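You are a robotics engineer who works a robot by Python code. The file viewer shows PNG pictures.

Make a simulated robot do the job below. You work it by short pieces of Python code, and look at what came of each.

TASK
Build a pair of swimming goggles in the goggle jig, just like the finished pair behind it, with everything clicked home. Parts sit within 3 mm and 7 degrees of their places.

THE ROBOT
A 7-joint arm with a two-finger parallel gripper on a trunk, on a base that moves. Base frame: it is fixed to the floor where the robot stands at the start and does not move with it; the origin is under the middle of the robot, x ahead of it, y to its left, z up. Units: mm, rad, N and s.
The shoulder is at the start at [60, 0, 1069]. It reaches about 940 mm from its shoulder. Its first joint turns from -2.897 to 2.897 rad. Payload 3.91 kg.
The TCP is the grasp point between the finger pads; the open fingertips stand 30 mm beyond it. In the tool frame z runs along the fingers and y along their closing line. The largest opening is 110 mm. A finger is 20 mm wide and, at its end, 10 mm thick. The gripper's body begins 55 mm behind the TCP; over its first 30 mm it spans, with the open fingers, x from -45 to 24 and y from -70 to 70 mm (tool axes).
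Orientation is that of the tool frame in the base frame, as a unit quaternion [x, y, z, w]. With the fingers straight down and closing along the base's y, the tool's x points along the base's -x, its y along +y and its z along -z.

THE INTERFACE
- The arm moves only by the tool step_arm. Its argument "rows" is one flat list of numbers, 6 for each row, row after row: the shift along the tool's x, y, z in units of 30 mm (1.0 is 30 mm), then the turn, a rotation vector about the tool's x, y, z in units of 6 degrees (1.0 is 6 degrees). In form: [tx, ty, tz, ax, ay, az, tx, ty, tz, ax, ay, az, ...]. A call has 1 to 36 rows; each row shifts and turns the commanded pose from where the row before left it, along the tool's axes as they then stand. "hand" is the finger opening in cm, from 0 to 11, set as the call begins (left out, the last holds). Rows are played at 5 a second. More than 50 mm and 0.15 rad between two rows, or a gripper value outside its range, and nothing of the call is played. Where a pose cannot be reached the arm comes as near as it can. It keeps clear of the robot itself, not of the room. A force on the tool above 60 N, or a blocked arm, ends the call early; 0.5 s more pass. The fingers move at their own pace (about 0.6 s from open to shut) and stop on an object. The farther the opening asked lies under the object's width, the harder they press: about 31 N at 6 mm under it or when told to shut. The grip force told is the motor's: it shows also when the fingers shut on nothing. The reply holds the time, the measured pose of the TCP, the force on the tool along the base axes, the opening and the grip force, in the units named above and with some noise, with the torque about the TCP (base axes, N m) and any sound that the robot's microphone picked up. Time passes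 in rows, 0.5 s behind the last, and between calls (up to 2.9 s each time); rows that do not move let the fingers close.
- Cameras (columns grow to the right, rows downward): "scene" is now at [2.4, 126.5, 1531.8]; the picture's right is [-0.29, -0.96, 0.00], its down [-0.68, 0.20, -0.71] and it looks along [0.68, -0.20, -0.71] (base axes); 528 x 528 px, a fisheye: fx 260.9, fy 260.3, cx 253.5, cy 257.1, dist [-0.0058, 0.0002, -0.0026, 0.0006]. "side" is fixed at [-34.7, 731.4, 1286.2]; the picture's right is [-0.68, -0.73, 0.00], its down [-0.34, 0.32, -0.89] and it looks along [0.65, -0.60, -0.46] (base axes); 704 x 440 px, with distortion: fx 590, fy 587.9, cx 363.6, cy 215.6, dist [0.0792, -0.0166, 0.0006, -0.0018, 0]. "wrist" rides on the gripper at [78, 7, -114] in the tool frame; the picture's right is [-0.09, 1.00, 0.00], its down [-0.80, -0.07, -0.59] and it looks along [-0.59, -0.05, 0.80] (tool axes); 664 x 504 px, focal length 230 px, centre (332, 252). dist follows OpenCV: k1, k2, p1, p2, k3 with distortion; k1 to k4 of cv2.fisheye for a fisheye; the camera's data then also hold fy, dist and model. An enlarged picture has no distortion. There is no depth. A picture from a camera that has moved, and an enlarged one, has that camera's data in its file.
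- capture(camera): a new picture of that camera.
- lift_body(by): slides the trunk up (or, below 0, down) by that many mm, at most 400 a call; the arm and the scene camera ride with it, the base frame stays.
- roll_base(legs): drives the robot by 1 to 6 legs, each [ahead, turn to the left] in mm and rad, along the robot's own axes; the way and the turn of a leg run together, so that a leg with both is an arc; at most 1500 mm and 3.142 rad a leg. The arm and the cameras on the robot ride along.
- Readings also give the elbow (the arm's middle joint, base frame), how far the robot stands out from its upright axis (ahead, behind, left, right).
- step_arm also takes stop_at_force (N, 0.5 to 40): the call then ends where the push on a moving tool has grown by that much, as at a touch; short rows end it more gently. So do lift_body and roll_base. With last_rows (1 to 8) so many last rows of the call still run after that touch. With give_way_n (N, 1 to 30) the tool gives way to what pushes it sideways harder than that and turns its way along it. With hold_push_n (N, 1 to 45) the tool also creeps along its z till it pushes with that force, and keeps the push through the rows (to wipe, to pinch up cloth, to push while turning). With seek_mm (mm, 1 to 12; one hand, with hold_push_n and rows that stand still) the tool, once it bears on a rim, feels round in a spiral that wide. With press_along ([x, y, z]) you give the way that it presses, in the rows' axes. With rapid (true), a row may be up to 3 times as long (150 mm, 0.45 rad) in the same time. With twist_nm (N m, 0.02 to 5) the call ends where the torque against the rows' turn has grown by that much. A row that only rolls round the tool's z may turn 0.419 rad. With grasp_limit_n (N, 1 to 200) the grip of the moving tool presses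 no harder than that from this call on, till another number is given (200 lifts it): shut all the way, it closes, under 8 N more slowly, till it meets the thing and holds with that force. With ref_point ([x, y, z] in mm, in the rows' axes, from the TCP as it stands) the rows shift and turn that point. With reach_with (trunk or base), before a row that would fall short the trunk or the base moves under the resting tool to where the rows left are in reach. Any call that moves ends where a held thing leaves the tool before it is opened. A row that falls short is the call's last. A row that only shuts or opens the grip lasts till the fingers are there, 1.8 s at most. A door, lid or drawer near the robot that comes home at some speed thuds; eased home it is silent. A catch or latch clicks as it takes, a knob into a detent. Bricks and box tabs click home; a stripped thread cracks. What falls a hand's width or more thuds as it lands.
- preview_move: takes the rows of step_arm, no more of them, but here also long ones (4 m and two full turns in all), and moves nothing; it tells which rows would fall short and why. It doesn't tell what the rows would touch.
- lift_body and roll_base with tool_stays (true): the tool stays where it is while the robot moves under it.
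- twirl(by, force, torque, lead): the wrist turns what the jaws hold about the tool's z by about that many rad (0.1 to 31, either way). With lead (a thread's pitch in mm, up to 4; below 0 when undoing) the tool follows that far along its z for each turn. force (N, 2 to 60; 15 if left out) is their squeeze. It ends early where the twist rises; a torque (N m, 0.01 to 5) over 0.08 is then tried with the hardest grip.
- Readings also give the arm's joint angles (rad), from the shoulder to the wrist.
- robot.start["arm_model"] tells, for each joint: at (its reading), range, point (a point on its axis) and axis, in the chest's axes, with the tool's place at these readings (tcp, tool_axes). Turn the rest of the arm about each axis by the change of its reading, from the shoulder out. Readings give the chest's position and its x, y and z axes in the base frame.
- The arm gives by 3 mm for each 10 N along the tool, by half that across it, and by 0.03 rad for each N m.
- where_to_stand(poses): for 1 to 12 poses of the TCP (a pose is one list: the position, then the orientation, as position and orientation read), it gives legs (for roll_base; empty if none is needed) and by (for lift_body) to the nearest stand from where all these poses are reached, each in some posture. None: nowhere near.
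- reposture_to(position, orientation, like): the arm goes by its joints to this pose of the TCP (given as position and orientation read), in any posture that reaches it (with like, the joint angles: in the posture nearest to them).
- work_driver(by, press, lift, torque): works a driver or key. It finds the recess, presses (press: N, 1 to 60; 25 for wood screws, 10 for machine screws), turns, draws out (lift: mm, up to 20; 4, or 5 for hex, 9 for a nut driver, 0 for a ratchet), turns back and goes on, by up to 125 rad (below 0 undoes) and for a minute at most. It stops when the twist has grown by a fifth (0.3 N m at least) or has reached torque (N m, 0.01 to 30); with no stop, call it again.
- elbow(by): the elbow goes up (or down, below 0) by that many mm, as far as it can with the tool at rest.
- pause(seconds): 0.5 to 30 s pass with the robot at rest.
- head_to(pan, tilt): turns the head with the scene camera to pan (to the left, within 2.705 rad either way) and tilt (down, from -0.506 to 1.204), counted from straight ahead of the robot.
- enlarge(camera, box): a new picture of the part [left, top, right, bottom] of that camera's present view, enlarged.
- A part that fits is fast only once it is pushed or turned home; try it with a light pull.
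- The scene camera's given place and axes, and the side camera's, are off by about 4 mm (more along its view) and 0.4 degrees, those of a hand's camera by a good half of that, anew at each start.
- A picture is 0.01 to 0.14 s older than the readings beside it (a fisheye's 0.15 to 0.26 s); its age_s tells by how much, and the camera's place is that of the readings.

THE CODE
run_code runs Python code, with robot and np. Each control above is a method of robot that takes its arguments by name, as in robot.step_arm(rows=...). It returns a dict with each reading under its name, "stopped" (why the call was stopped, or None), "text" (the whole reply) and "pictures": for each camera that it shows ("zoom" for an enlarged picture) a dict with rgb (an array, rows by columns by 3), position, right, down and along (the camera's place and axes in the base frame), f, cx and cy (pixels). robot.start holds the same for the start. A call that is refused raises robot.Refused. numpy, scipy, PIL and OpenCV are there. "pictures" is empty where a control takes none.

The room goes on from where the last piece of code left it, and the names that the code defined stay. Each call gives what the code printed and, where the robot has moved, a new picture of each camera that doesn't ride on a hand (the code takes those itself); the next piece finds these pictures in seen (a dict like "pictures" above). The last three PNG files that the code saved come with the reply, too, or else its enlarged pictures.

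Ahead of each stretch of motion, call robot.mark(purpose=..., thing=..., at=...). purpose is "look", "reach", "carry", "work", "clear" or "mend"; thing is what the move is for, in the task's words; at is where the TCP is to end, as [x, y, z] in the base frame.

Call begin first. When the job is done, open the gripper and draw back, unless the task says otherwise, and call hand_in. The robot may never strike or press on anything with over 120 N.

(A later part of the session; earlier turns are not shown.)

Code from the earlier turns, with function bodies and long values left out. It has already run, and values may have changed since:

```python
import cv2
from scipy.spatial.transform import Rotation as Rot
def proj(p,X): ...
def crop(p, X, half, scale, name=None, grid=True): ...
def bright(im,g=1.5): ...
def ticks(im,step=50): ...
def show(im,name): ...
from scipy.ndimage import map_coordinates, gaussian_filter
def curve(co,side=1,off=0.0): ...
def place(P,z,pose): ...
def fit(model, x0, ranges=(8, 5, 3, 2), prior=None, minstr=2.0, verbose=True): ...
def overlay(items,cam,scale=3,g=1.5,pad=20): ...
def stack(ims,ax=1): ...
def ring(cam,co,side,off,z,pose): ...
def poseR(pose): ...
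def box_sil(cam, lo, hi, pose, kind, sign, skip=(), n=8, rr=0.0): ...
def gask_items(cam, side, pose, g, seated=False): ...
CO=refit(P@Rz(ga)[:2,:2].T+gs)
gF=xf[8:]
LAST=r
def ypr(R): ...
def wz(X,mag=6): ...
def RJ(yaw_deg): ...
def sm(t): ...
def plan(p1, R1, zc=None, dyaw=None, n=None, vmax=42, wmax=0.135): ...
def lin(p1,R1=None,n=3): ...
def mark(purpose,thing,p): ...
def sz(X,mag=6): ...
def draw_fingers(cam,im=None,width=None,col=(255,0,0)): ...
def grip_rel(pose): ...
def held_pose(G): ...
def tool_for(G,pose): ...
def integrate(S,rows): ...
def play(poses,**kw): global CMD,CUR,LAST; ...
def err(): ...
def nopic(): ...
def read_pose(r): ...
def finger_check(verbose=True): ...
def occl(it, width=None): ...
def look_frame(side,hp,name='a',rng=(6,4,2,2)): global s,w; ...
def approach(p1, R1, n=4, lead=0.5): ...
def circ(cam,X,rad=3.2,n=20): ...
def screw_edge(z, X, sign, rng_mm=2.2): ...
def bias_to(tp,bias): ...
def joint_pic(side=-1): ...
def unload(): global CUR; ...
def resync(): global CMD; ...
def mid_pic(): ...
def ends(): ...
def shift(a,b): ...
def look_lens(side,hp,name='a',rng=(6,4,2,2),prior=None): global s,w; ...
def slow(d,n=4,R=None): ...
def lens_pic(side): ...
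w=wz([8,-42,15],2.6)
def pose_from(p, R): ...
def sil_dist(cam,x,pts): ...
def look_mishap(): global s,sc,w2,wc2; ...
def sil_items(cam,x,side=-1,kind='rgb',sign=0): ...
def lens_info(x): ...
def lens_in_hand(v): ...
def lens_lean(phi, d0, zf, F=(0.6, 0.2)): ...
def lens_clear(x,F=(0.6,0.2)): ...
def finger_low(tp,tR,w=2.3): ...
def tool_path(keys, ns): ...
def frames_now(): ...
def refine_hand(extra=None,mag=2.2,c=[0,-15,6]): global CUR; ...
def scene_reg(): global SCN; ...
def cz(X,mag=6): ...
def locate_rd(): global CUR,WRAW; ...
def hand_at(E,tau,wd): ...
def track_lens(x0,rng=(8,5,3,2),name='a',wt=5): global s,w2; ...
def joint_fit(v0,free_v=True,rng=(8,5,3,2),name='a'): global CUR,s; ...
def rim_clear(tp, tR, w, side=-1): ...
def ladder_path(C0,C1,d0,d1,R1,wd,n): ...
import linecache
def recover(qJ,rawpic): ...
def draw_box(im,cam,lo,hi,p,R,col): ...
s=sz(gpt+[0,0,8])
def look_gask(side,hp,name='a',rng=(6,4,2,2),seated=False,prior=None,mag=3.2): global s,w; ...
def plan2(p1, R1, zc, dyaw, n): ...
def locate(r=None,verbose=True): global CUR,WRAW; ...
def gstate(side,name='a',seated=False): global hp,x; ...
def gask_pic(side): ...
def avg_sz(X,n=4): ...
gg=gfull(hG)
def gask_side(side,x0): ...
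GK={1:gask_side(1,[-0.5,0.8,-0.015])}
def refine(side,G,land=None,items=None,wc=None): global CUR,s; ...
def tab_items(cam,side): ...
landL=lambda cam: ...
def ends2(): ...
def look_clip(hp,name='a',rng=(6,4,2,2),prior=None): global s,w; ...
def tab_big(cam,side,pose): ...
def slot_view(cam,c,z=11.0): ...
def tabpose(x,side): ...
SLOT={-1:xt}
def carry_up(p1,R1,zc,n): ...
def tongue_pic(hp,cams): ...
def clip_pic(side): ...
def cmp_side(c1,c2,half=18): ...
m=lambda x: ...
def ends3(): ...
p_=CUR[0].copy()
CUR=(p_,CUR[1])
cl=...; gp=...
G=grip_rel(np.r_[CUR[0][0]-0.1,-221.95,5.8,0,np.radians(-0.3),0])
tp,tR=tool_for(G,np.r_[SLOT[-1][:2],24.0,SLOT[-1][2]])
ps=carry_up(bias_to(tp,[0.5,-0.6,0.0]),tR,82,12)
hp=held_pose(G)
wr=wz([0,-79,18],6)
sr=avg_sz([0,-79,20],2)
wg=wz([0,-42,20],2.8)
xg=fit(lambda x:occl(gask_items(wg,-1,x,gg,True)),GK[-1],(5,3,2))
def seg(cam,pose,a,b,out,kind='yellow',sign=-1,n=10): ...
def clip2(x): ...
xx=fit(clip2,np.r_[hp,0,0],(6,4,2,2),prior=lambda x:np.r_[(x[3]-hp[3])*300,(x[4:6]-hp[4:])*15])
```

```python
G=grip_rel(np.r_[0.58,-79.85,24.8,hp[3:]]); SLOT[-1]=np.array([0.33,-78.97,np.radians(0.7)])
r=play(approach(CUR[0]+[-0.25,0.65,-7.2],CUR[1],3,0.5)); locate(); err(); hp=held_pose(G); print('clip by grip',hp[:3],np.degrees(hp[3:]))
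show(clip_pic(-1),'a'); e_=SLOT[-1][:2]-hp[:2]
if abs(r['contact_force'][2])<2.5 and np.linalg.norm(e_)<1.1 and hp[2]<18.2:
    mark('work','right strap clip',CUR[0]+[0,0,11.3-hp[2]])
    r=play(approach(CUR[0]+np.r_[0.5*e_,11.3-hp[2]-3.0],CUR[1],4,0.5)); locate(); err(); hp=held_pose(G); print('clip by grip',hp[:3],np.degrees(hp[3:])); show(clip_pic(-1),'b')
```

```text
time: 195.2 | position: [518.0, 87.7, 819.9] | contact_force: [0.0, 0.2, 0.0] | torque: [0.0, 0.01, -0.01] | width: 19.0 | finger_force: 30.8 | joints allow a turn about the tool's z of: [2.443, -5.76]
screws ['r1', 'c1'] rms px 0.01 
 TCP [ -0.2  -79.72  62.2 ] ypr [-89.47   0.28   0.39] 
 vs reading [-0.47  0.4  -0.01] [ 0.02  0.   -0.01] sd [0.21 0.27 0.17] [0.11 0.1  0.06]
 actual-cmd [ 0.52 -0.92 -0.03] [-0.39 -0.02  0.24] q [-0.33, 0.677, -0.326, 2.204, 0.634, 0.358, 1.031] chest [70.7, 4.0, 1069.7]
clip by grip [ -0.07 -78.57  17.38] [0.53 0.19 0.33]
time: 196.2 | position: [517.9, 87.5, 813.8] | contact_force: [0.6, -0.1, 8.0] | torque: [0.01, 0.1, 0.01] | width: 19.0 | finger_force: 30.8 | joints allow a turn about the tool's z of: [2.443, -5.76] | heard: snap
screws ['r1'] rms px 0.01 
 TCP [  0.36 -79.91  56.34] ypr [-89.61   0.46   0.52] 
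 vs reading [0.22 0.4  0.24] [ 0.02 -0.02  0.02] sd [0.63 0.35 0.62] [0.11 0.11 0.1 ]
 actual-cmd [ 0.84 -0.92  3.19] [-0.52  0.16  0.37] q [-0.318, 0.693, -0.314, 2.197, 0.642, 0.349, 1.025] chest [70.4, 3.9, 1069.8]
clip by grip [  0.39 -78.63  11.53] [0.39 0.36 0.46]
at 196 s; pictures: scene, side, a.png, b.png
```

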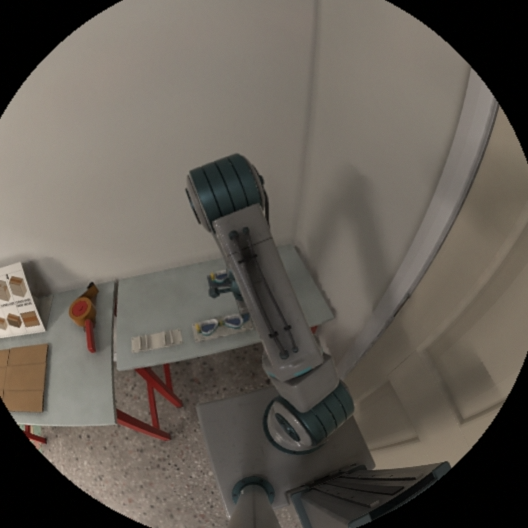

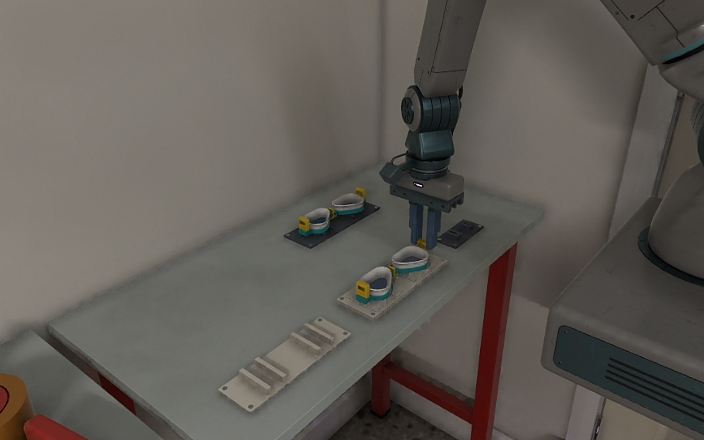

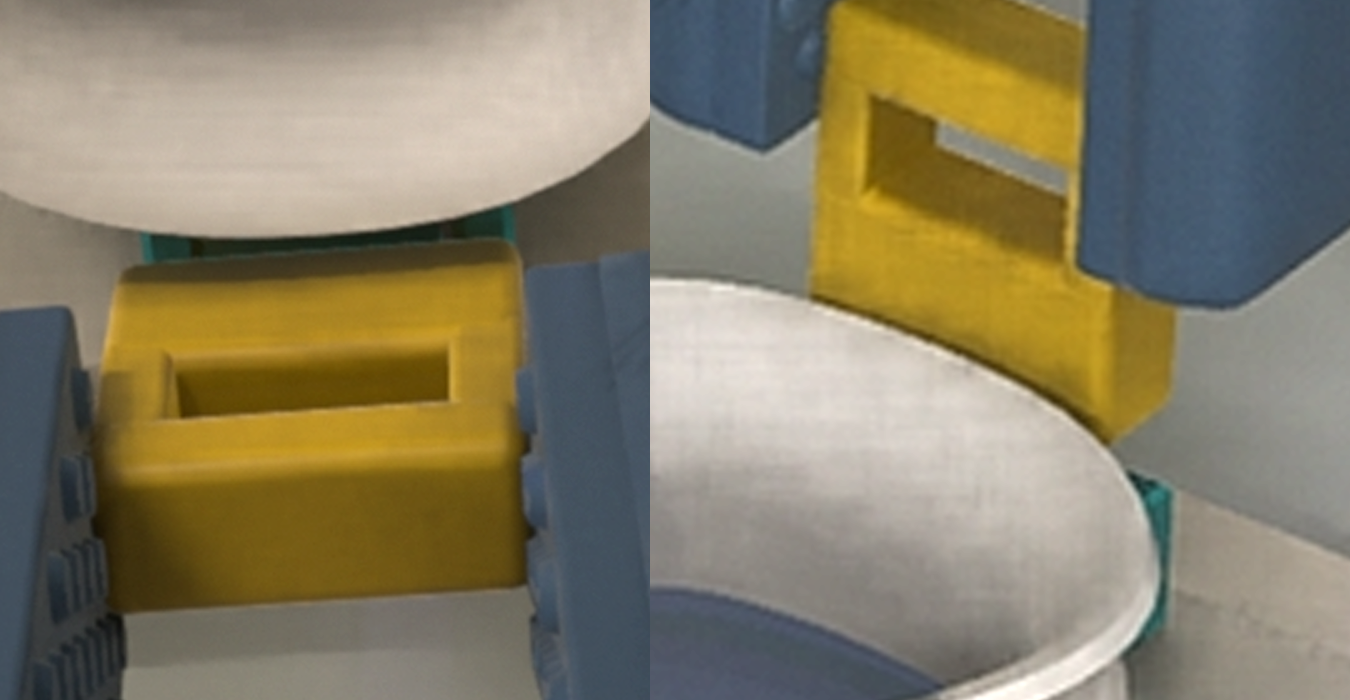

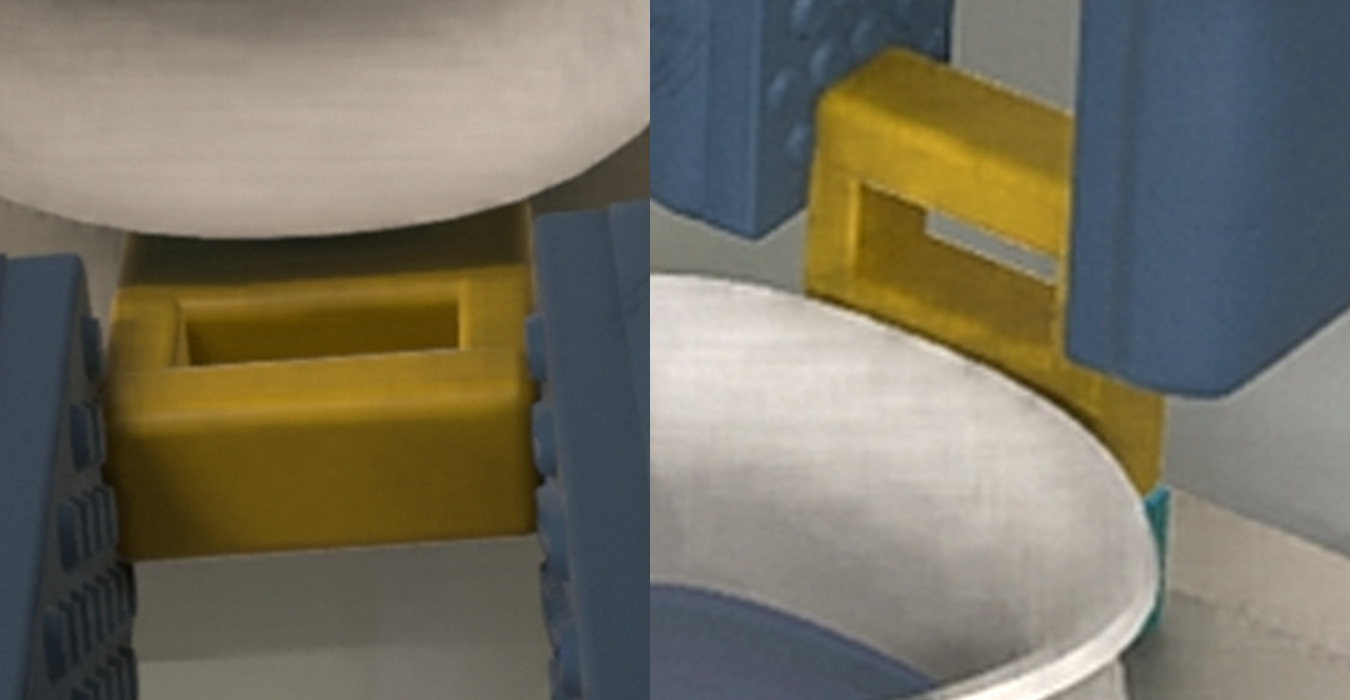

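```python
def ends4(): return [crop(sz(c),c,(50,40),4) for c in ([-20,-58,7],[0,-12,7],[0,82,5])]
e0=ends4(); g0=gask_pic(-1); P_seat=CUR[0].copy()
mark('work','right strap clip',CUR[0]+[0,0,1.2])
r=play(slow([0,0,5.3],3)); locate(); err(); e1=ends4(); g1=gask_pic(-1)
print([shift(a_,b_) for a_,b_ in zip(e0,e1)])
mark('work','right strap clip',P_seat)
r=play(slow([0,0,-3.4],3)); locate(); err(); e2=ends4()
print([shift(a_,b_) for a_,b_ in zip(e0,e2)])
show(stack([g0,g1]),'a'); show(stack(cmp_side([6.5,0,9],[217,-90,9],16)),'b')
show(stack([bright(wz([7,0,10],6)['rgb'],1.6),bright(wz([217,-90,10],6)['rgb'],1.6)]),'c')
```

```text
time: 197.4 | position: [519.1, 87.9, 815.5] | contact_force: [0.6, -0.3, -1.0] | torque: [-0.03, 0.02, 0.03] | width: 19.0 | finger_force: 31.2 | joints allow a turn about the tool's z of: [2.443, -5.76]
screws ['r1'] rms px 0.01 
 TCP [  0.97 -79.9   57.4 ] ypr [-89.53   0.34   0.34] 
 vs reading [-0.41  0.17 -0.4 ] [-0.01  0.03  0.02] sd [0.64 0.35 0.64] [0.11 0.11 0.1 ]
 actual-cmd [ 1.49 -0.93 -1.05] [-0.44  0.04  0.18] q [-0.323, 0.688, -0.318, 2.201, 0.639, 0.351, 1.026] chest [70.7, 4.1, 1069.7]
[(np.float64(0.07), np.float64(1.69), 1.0), (np.float64(-0.07), np.float64(1.37), 0.94), (np.float64(0.0), np.float64(0.0), 1.0)]
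time: 198.1 | position: [518.8, 86.3, 814.0] | contact_force: [0.1, 0.0, 2.2] | torque: [0.0, 0.08, 0.02] | width: 19.0 | finger_force: 31.0 | joints allow a turn about the tool's z of: [2.443, -5.76]
screws ['r1'] rms px 0.03 
 TCP [  0.49 -80.1   55.99] ypr [-89.54   0.36   0.33] 
 vs reading [-0.37  1.52 -0.32] [0.01 0.03 0.09] sd [0.64 0.41 0.63] [0.11 0.11 0.12]
 actual-cmd [ 1.   -1.12  0.94] [-0.45  0.06  0.18] q [-0.318, 0.691, -0.314, 2.199, 0.642, 0.346, 1.025] chest [70.5, 4.0, 1069.7]
[(np.float64(0.0), np.float64(0.08), 1.0), (np.float64(0.07), np.float64(0.08), 1.0), (np.float64(0.0), np.float64(0.0), 1.0)]
at 198 s; pictures: scene, side, a.png, b.png, c.png
```

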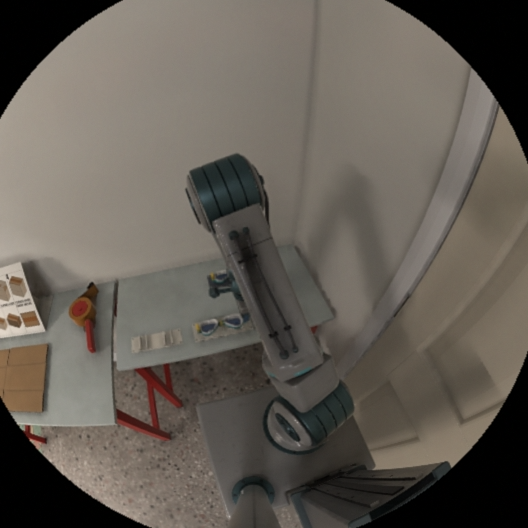

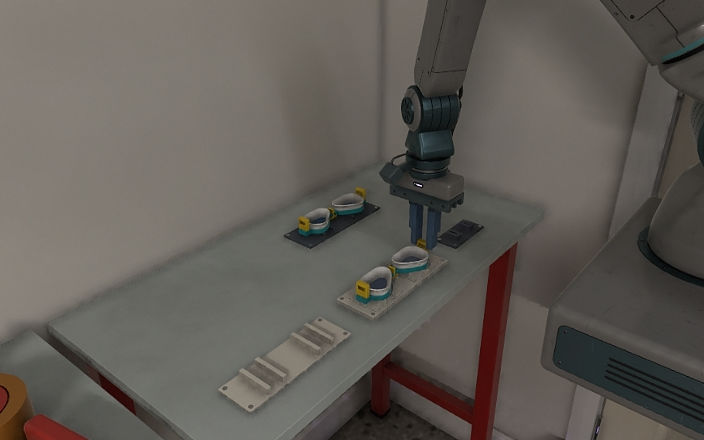

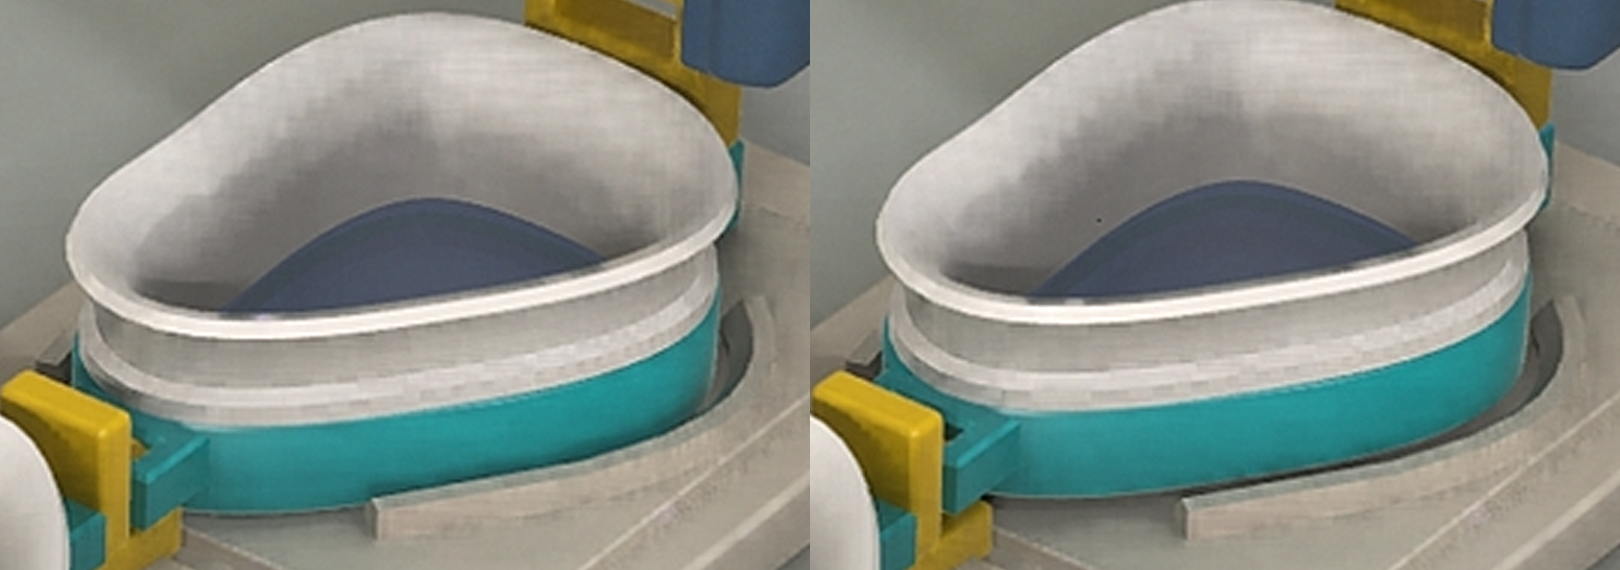

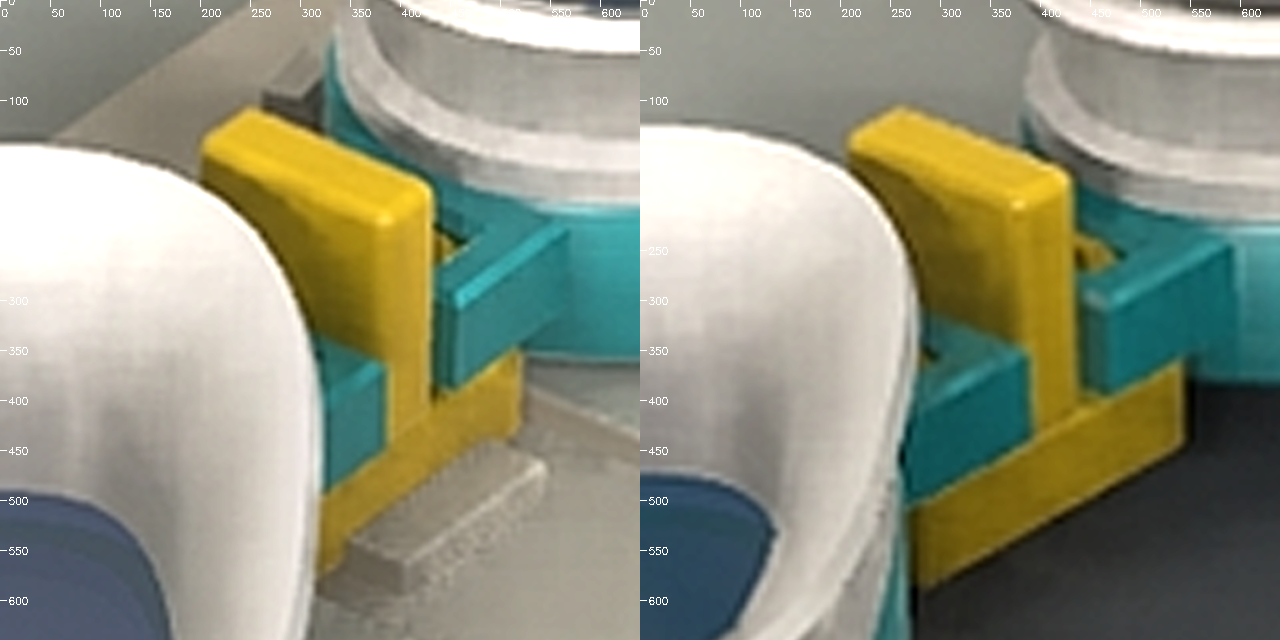

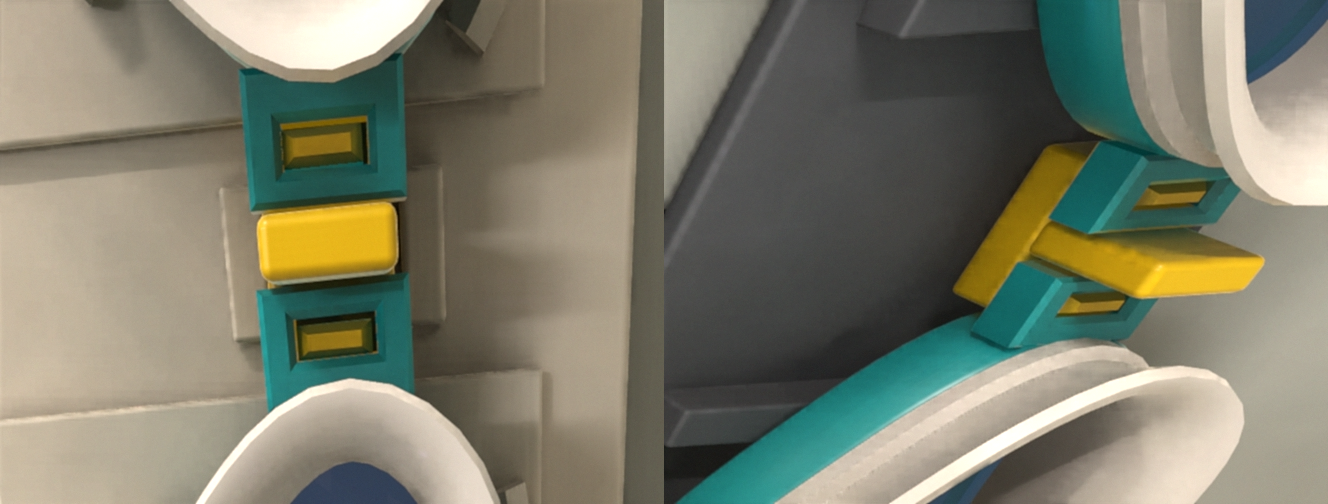

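```python
def avg_cam(fn,n):
    zs=[fn() for _ in range(n)]; q=dict(zs[0]); q['rgbf']=np.mean([z['rgb'] for z in zs],0); q['rgb']=q['rgbf'].round().astype(np.uint8); return q
AV={'wm':avg_cam(lambda:wz([7,0,12],6),14),'wr':avg_cam(lambda:wz([217,-90,12],6),14),'sm':avg_cam(lambda:sz([7,0,12]),14),'sr':avg_cam(lambda:sz([217,-90,12]),14)}
def face(cam,o,u,v,su,sv,k=30):
    a,b=np.meshgrid(np.linspace(-su,su,int(2*su*k)),np.linspace(sv,-sv,int(2*sv*k))); X_=np.array(o,float)+a[...,None]*np.array(u,float)+b[...,None]*np.array(v,float)
    uv=proj(cam,X_.reshape(-1,3)).reshape(*a.shape,2).astype(np.float32); return cv2.remap(cam['rgbf'].astype(np.float32),uv[...,0],uv[...,1],cv2.INTER_CUBIC)
def enh(f,g=2500):
    y=np.log(f[...,0]+f[...,1]+5); d=y-cv2.medianBlur(np.clip((y-3)*80,0,255).astype(np.uint8),41)/80.-3
    return np.repeat(np.clip(128+g*d,0,255).astype(np.uint8)[...,None],3,2)
rows_=[]
for key,c in (('wm',[6.6,0.4]),('wr',[217,-90]),('sm',[6.6,0.4]),('sr',[217,-90])):
    t=face(AV[key],[*c,18.6],[1,0,0],[0,1,0],7.5,3.5,25); p=face(AV[key],[c[0],c[1]+2,14],[-1,0,0],[0,0,1],7.5,6,25)
    rows_.append(stack([bright(t.clip(0,255),1.5),enh(t),bright(p.clip(0,255),1.5),enh(p)],0))
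show(stack(rows_),'a')
show(stack([cv2.resize(bright(AV['wm']['rgb'][100:400,200:460],1.6),None,fx=3,fy=3,interpolation=cv2.INTER_CUBIC),bright(crop(AV['wr'],[217,-90,10],(170,150),3)['rgb'],1.6)]),'b')
```

```text
at 198 s; pictures: a.png, b.png
```

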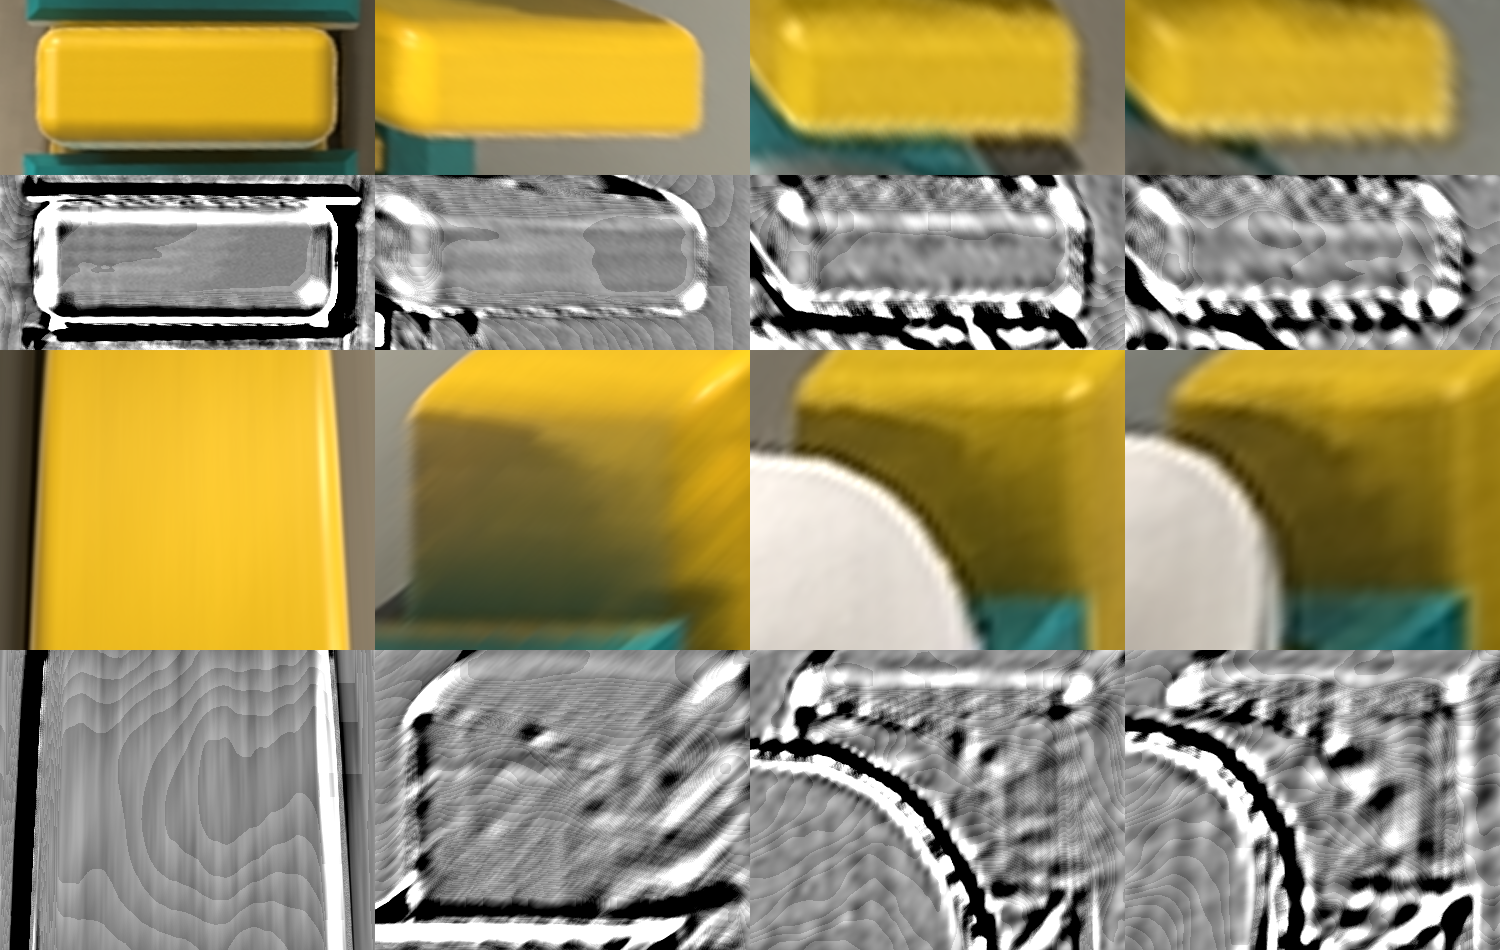

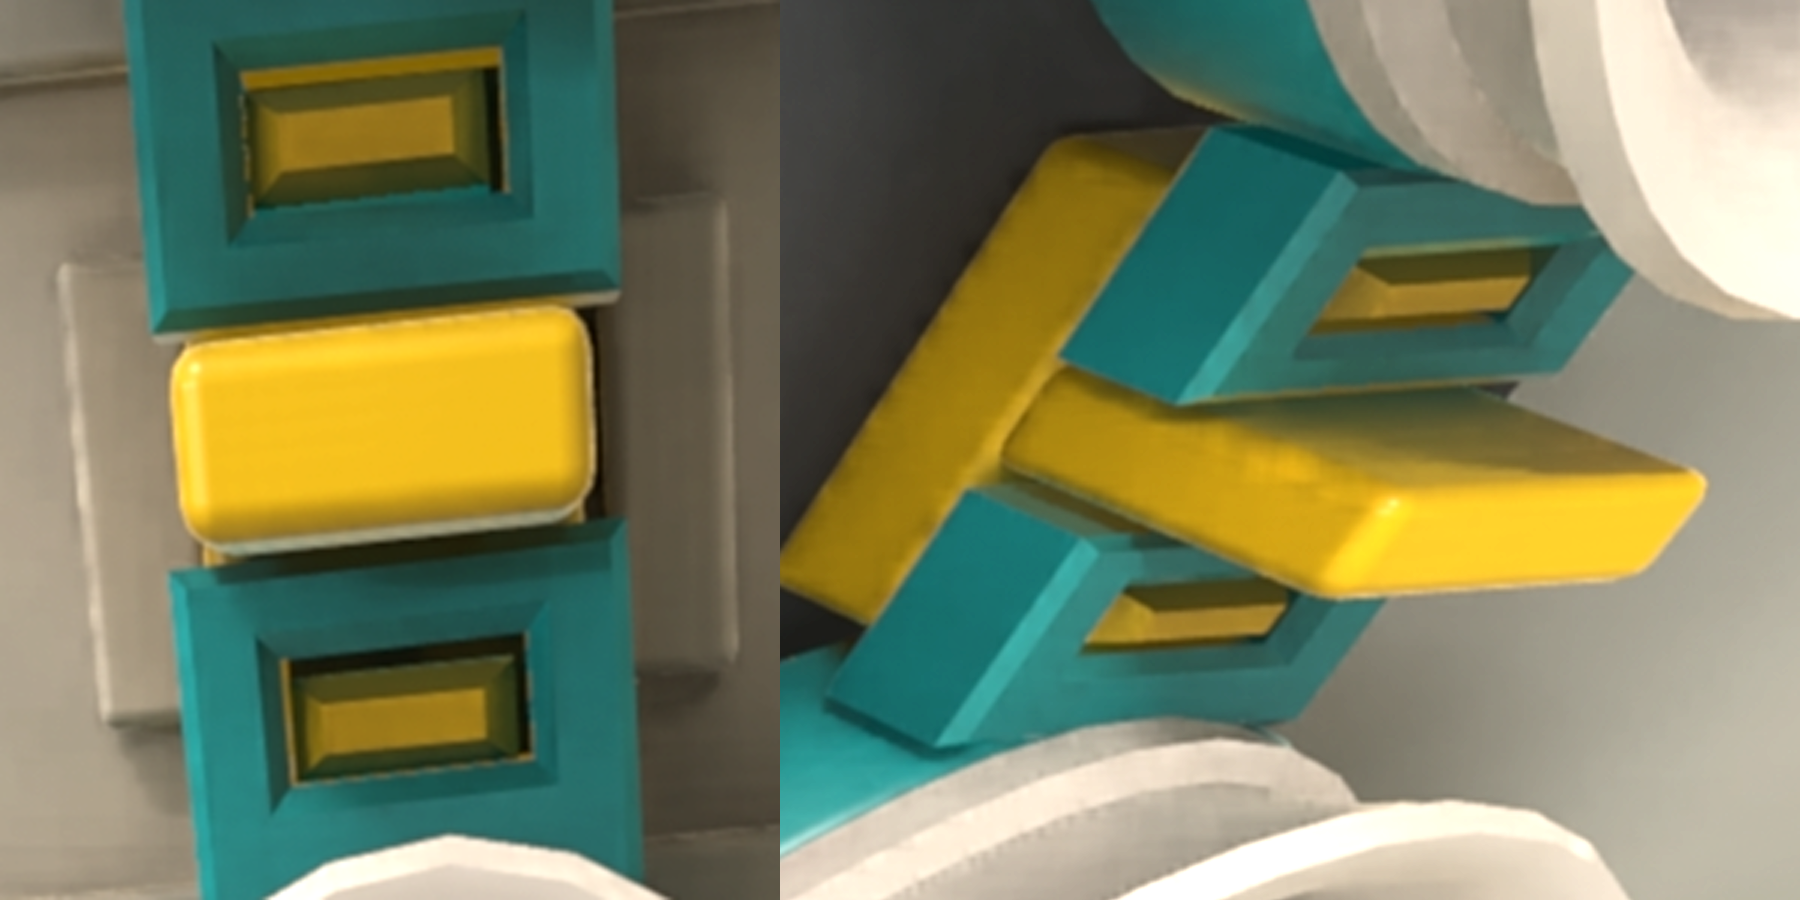

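```python
def hop(p1,R1,up,n=9):
    # straight up off the prong, across, and down
    p0,Ra=CUR; p1=np.array(p1,float); rv=Rot.from_matrix(R1@Ra.T).as_rotvec(); zc=p0[2]+up; out=[]
    for i in range(1,n+1):
        s_=sm((i-3)/(n-4.6)); p=p0+(p1-p0)*s_; p[2]=p0[2]+up*sm(i/4.6)+(p1[2]-zc)*sm((i-(n-4.5))/4.5); out.append((p,Rot.from_rotvec(rv*s_).as_matrix()@Ra))
    return out
p1=CUR[0]+[92,-6,-8.8]; mark('mend','right eyepiece',p1)
ps=hop(p1,CUR[1],21,12); print([np.round(p_-CUR[0],0) for p_,_ in ps])
r=play(ps); locate(); err()
def eye_fit(side,x0,name='a',free=True):
    global w,s
    x0=np.array(x0,float); c=x0[:3]+poseR(x0)@[0,44*side,8]; w=wz(c,2.8); s=sz(c)
    def fr_it(cam,x):
        X,Tn,Nn,f=ring(cam,CO,side,gF[1],0.4,x); P,_=curve(CO,1,3); nt=~(((P[:,1]<20)&(np.abs(P[:,0]-6.9)<11))|((P[:,1]>60)&(np.abs(P[:,0])<13)))
        ya,yb=sorted([2.58*side,9.5*side]); it=box_sil(cam,[gF[3]-6.95,ya,4],[gF[3]+6.95,yb,9],x,'rgb',0,skip=[(1,1 if side>0 else 0)],rr=0.5) if (cam['position']-x[:3])@poseR(x)[:,1]*side<0 else []
        return it+([(cam,X,Tn,Nn,(f>0.2)&nt,'rgb',0)] if cam is s else [])
    def m(x):
        g_=x.copy(); g_[:3]=x[:3]+4.55*poseR(x)[:,2]
        return occl(gask_items(w,side,g_,gg,True)+gask_items(s,side,g_,gg,True)+fr_it(w,x)+fr_it(s,x))
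    x=fit(m,x0,(7,5,3,2)); print('eyepiece',side,x[:3],np.degrees(x[3:]),'slot',place(np.array([[6.93,7.0*side]]),0,x)[0],'centre',place(np.array([[0,43*side]]),0,x)[0])
    show(stack([overlay(m(x),w,2,g=1.2,pad=50),overlay(m(x),s,3,pad=55)]),name); return x
xR=eye_fit(-1,[92,-5.7,-7.5,0.01,0,0]); show(bright(sz([30,0,5],4)['rgb'],1.4),'b')
```

```text
[array([0., 0., 3.]), array([0., 0., 8.]), array([ 0.,  0., 15.]), array([ 5., -0., 20.]), array([17., -1., 21.]), array([33., -2., 21.]), array([52., -3., 21.]), array([69., -5., 20.]), array([83., -5., 13.]), array([91., -6.,  4.]), array([92., -6., -5.]), array([92., -6., -9.])]
time: 200.9 | position: [609.8, 92.9, 804.0] | contact_force: [0.1, -0.4, 1.4] | torque: [-0.01, 0.09, 0.03] | width: 19.0 | finger_force: 31.3 | joints allow a turn about the tool's z of: [2.269, -5.411]
screws ['j2', 'j3', 'r0', 'r1'] rms px 0.07 
 TCP [ 92.7  -86.2   46.34] ypr [-89.48   0.3    0.17] 
 vs reading [0.79 1.4  0.03] [ 0.04 -0.06 -0.09] sd [0.09 0.12 0.09] [0.11 0.05 0.02]
 actual-cmd [ 1.14 -1.94 -0.2 ] [-0.4  -0.01  0.01] q [-0.323, 0.843, -0.379, 1.883, 0.588, 0.531, 1.105] chest [70.6, 4.1, 1069.7]
Traceback (most recent call last):
  File "code22", line 44, in fit
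    for cam,X,Tn,Nn,mask,kind,sign in model(x):
                                      ~~~~~^^^
  File "code145", line 19, in m
    return occl(gask_items(w,side,g_,gg,True)+gask_items(s,side,g_,gg,True)+fr_it(w,x)+fr_it(s,x))
                                                                                       ~~~~~^^^^^
  File "code145", line 15, in fr_it
    ya,yb=sorted([2.58*side,9.5*side]); it=box_sil(cam,[gF[3]-6.95,ya,4],[gF[3]+6.95,yb,9],x,'rgb',0,skip=[(1,1 if side>0 else 0)],rr=0.5) if (cam['position']-x[:3])@poseR(x)[:,1]*side<0 else []
                                           ~~~~~~~^^^^^^^^^^^^^^^^^^^^^^^^^^^^^^^^^^^^^^^^^^^^^^^^^^^^^^^^^^^^^^^^^^^^^^^^^^^^^^^^^^^^^^^^
  File "code23", line 29, in box_sil
    it.append(seg(cam,a,b,out,pose,n,kind,sign,vis))
              ~~~^^^^^^^^^^^^^^^^^^^^^^^^^^^^^^^^^^
TypeError: seg() takes from 5 to 8 positional arguments but 9 were given
at 201 s; pictures: scene, side, 1472_zoom.png, 1473_zoom.png, 1474_zoom.png
```

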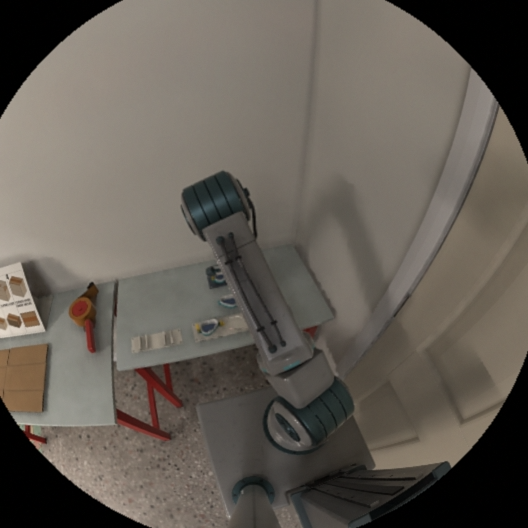

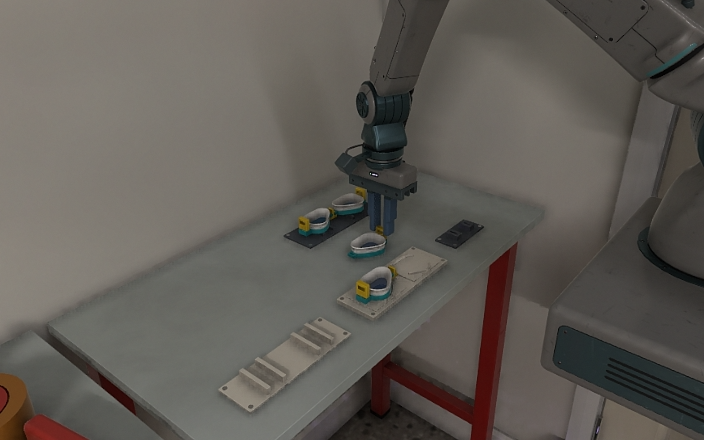

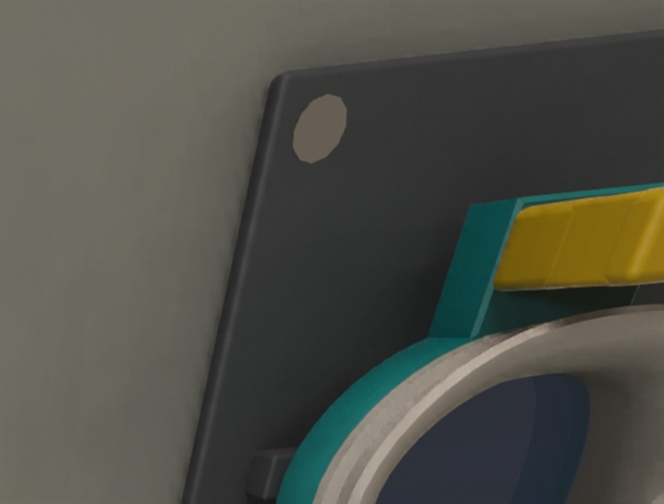

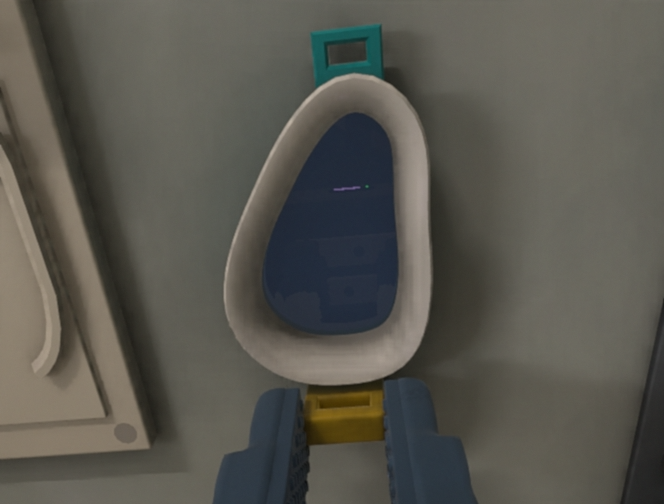

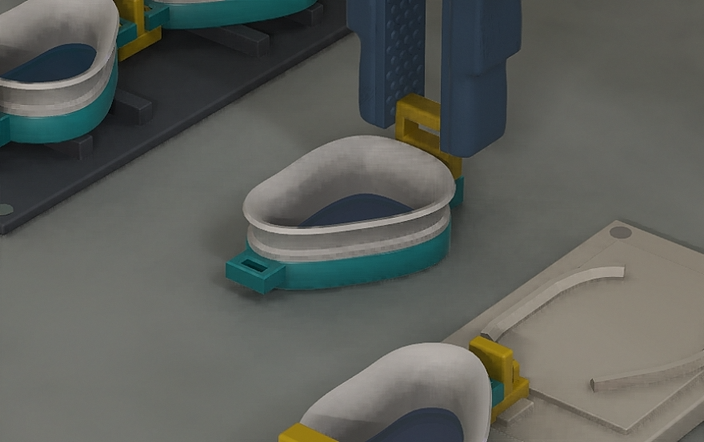

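```python
import ast
src=''.join(linecache.getlines('code23'))
for nd in ast.parse(src).body:
    if isinstance(nd,ast.FunctionDef) and nd.name=='seg': exec(ast.get_source_segment(src,nd),globals()); print('restored')
xR=eye_fit(-1,[92,-6.5,-7.5,0.01,0,0])
wm=avg_cam(lambda:wz([7,0,9],6),3); wrf=avg_cam(lambda:wz([217,-90,9],6),3)
show(stack([ticks(bright(crop(wm,[7,0,9],(120,140),3.2)['rgb'],1.8)),ticks(bright(crop(wrf,[217,-90,9],(95,110),4)['rgb'],1.8))]),'b')
sm_=avg_sz([7,0,9],3); show(bright(crop(sm_,[7,0,9],(60,60),7)['rgb'],1.6),'c')
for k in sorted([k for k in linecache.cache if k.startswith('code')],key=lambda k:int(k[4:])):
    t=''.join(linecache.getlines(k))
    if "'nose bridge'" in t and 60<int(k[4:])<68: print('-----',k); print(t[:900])
```

```text
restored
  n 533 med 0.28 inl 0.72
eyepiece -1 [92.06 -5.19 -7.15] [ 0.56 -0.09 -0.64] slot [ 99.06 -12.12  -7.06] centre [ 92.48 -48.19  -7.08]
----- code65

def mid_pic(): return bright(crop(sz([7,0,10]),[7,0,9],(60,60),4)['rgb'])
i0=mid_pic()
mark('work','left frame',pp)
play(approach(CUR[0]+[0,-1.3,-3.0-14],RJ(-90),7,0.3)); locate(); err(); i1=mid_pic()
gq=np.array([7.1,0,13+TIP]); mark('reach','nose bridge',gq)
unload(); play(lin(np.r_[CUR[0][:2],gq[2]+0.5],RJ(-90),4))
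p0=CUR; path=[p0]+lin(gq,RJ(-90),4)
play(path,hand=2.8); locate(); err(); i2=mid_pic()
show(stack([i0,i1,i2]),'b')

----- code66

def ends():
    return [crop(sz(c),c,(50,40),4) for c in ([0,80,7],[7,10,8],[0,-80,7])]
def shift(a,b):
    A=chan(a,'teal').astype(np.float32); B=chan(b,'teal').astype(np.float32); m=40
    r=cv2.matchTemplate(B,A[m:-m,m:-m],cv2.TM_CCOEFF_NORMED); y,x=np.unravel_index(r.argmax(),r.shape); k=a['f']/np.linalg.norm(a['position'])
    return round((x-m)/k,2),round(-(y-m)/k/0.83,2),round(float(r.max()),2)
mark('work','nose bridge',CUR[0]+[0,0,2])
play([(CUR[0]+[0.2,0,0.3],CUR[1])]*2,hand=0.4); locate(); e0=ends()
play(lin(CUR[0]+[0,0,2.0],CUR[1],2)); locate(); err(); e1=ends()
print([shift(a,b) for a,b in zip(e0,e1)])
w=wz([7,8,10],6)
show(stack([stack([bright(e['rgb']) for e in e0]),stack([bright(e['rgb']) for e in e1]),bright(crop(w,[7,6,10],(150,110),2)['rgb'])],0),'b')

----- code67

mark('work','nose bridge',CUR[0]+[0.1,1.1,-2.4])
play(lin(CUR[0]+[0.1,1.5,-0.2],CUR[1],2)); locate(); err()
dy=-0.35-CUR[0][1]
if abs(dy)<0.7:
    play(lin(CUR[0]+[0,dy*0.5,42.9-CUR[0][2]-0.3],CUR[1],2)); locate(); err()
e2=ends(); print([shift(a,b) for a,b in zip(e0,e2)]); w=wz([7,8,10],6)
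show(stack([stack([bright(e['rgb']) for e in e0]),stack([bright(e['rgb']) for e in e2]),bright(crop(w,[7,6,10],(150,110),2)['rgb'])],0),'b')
at 201 s; pictures: a.png, b.png, c.png
```

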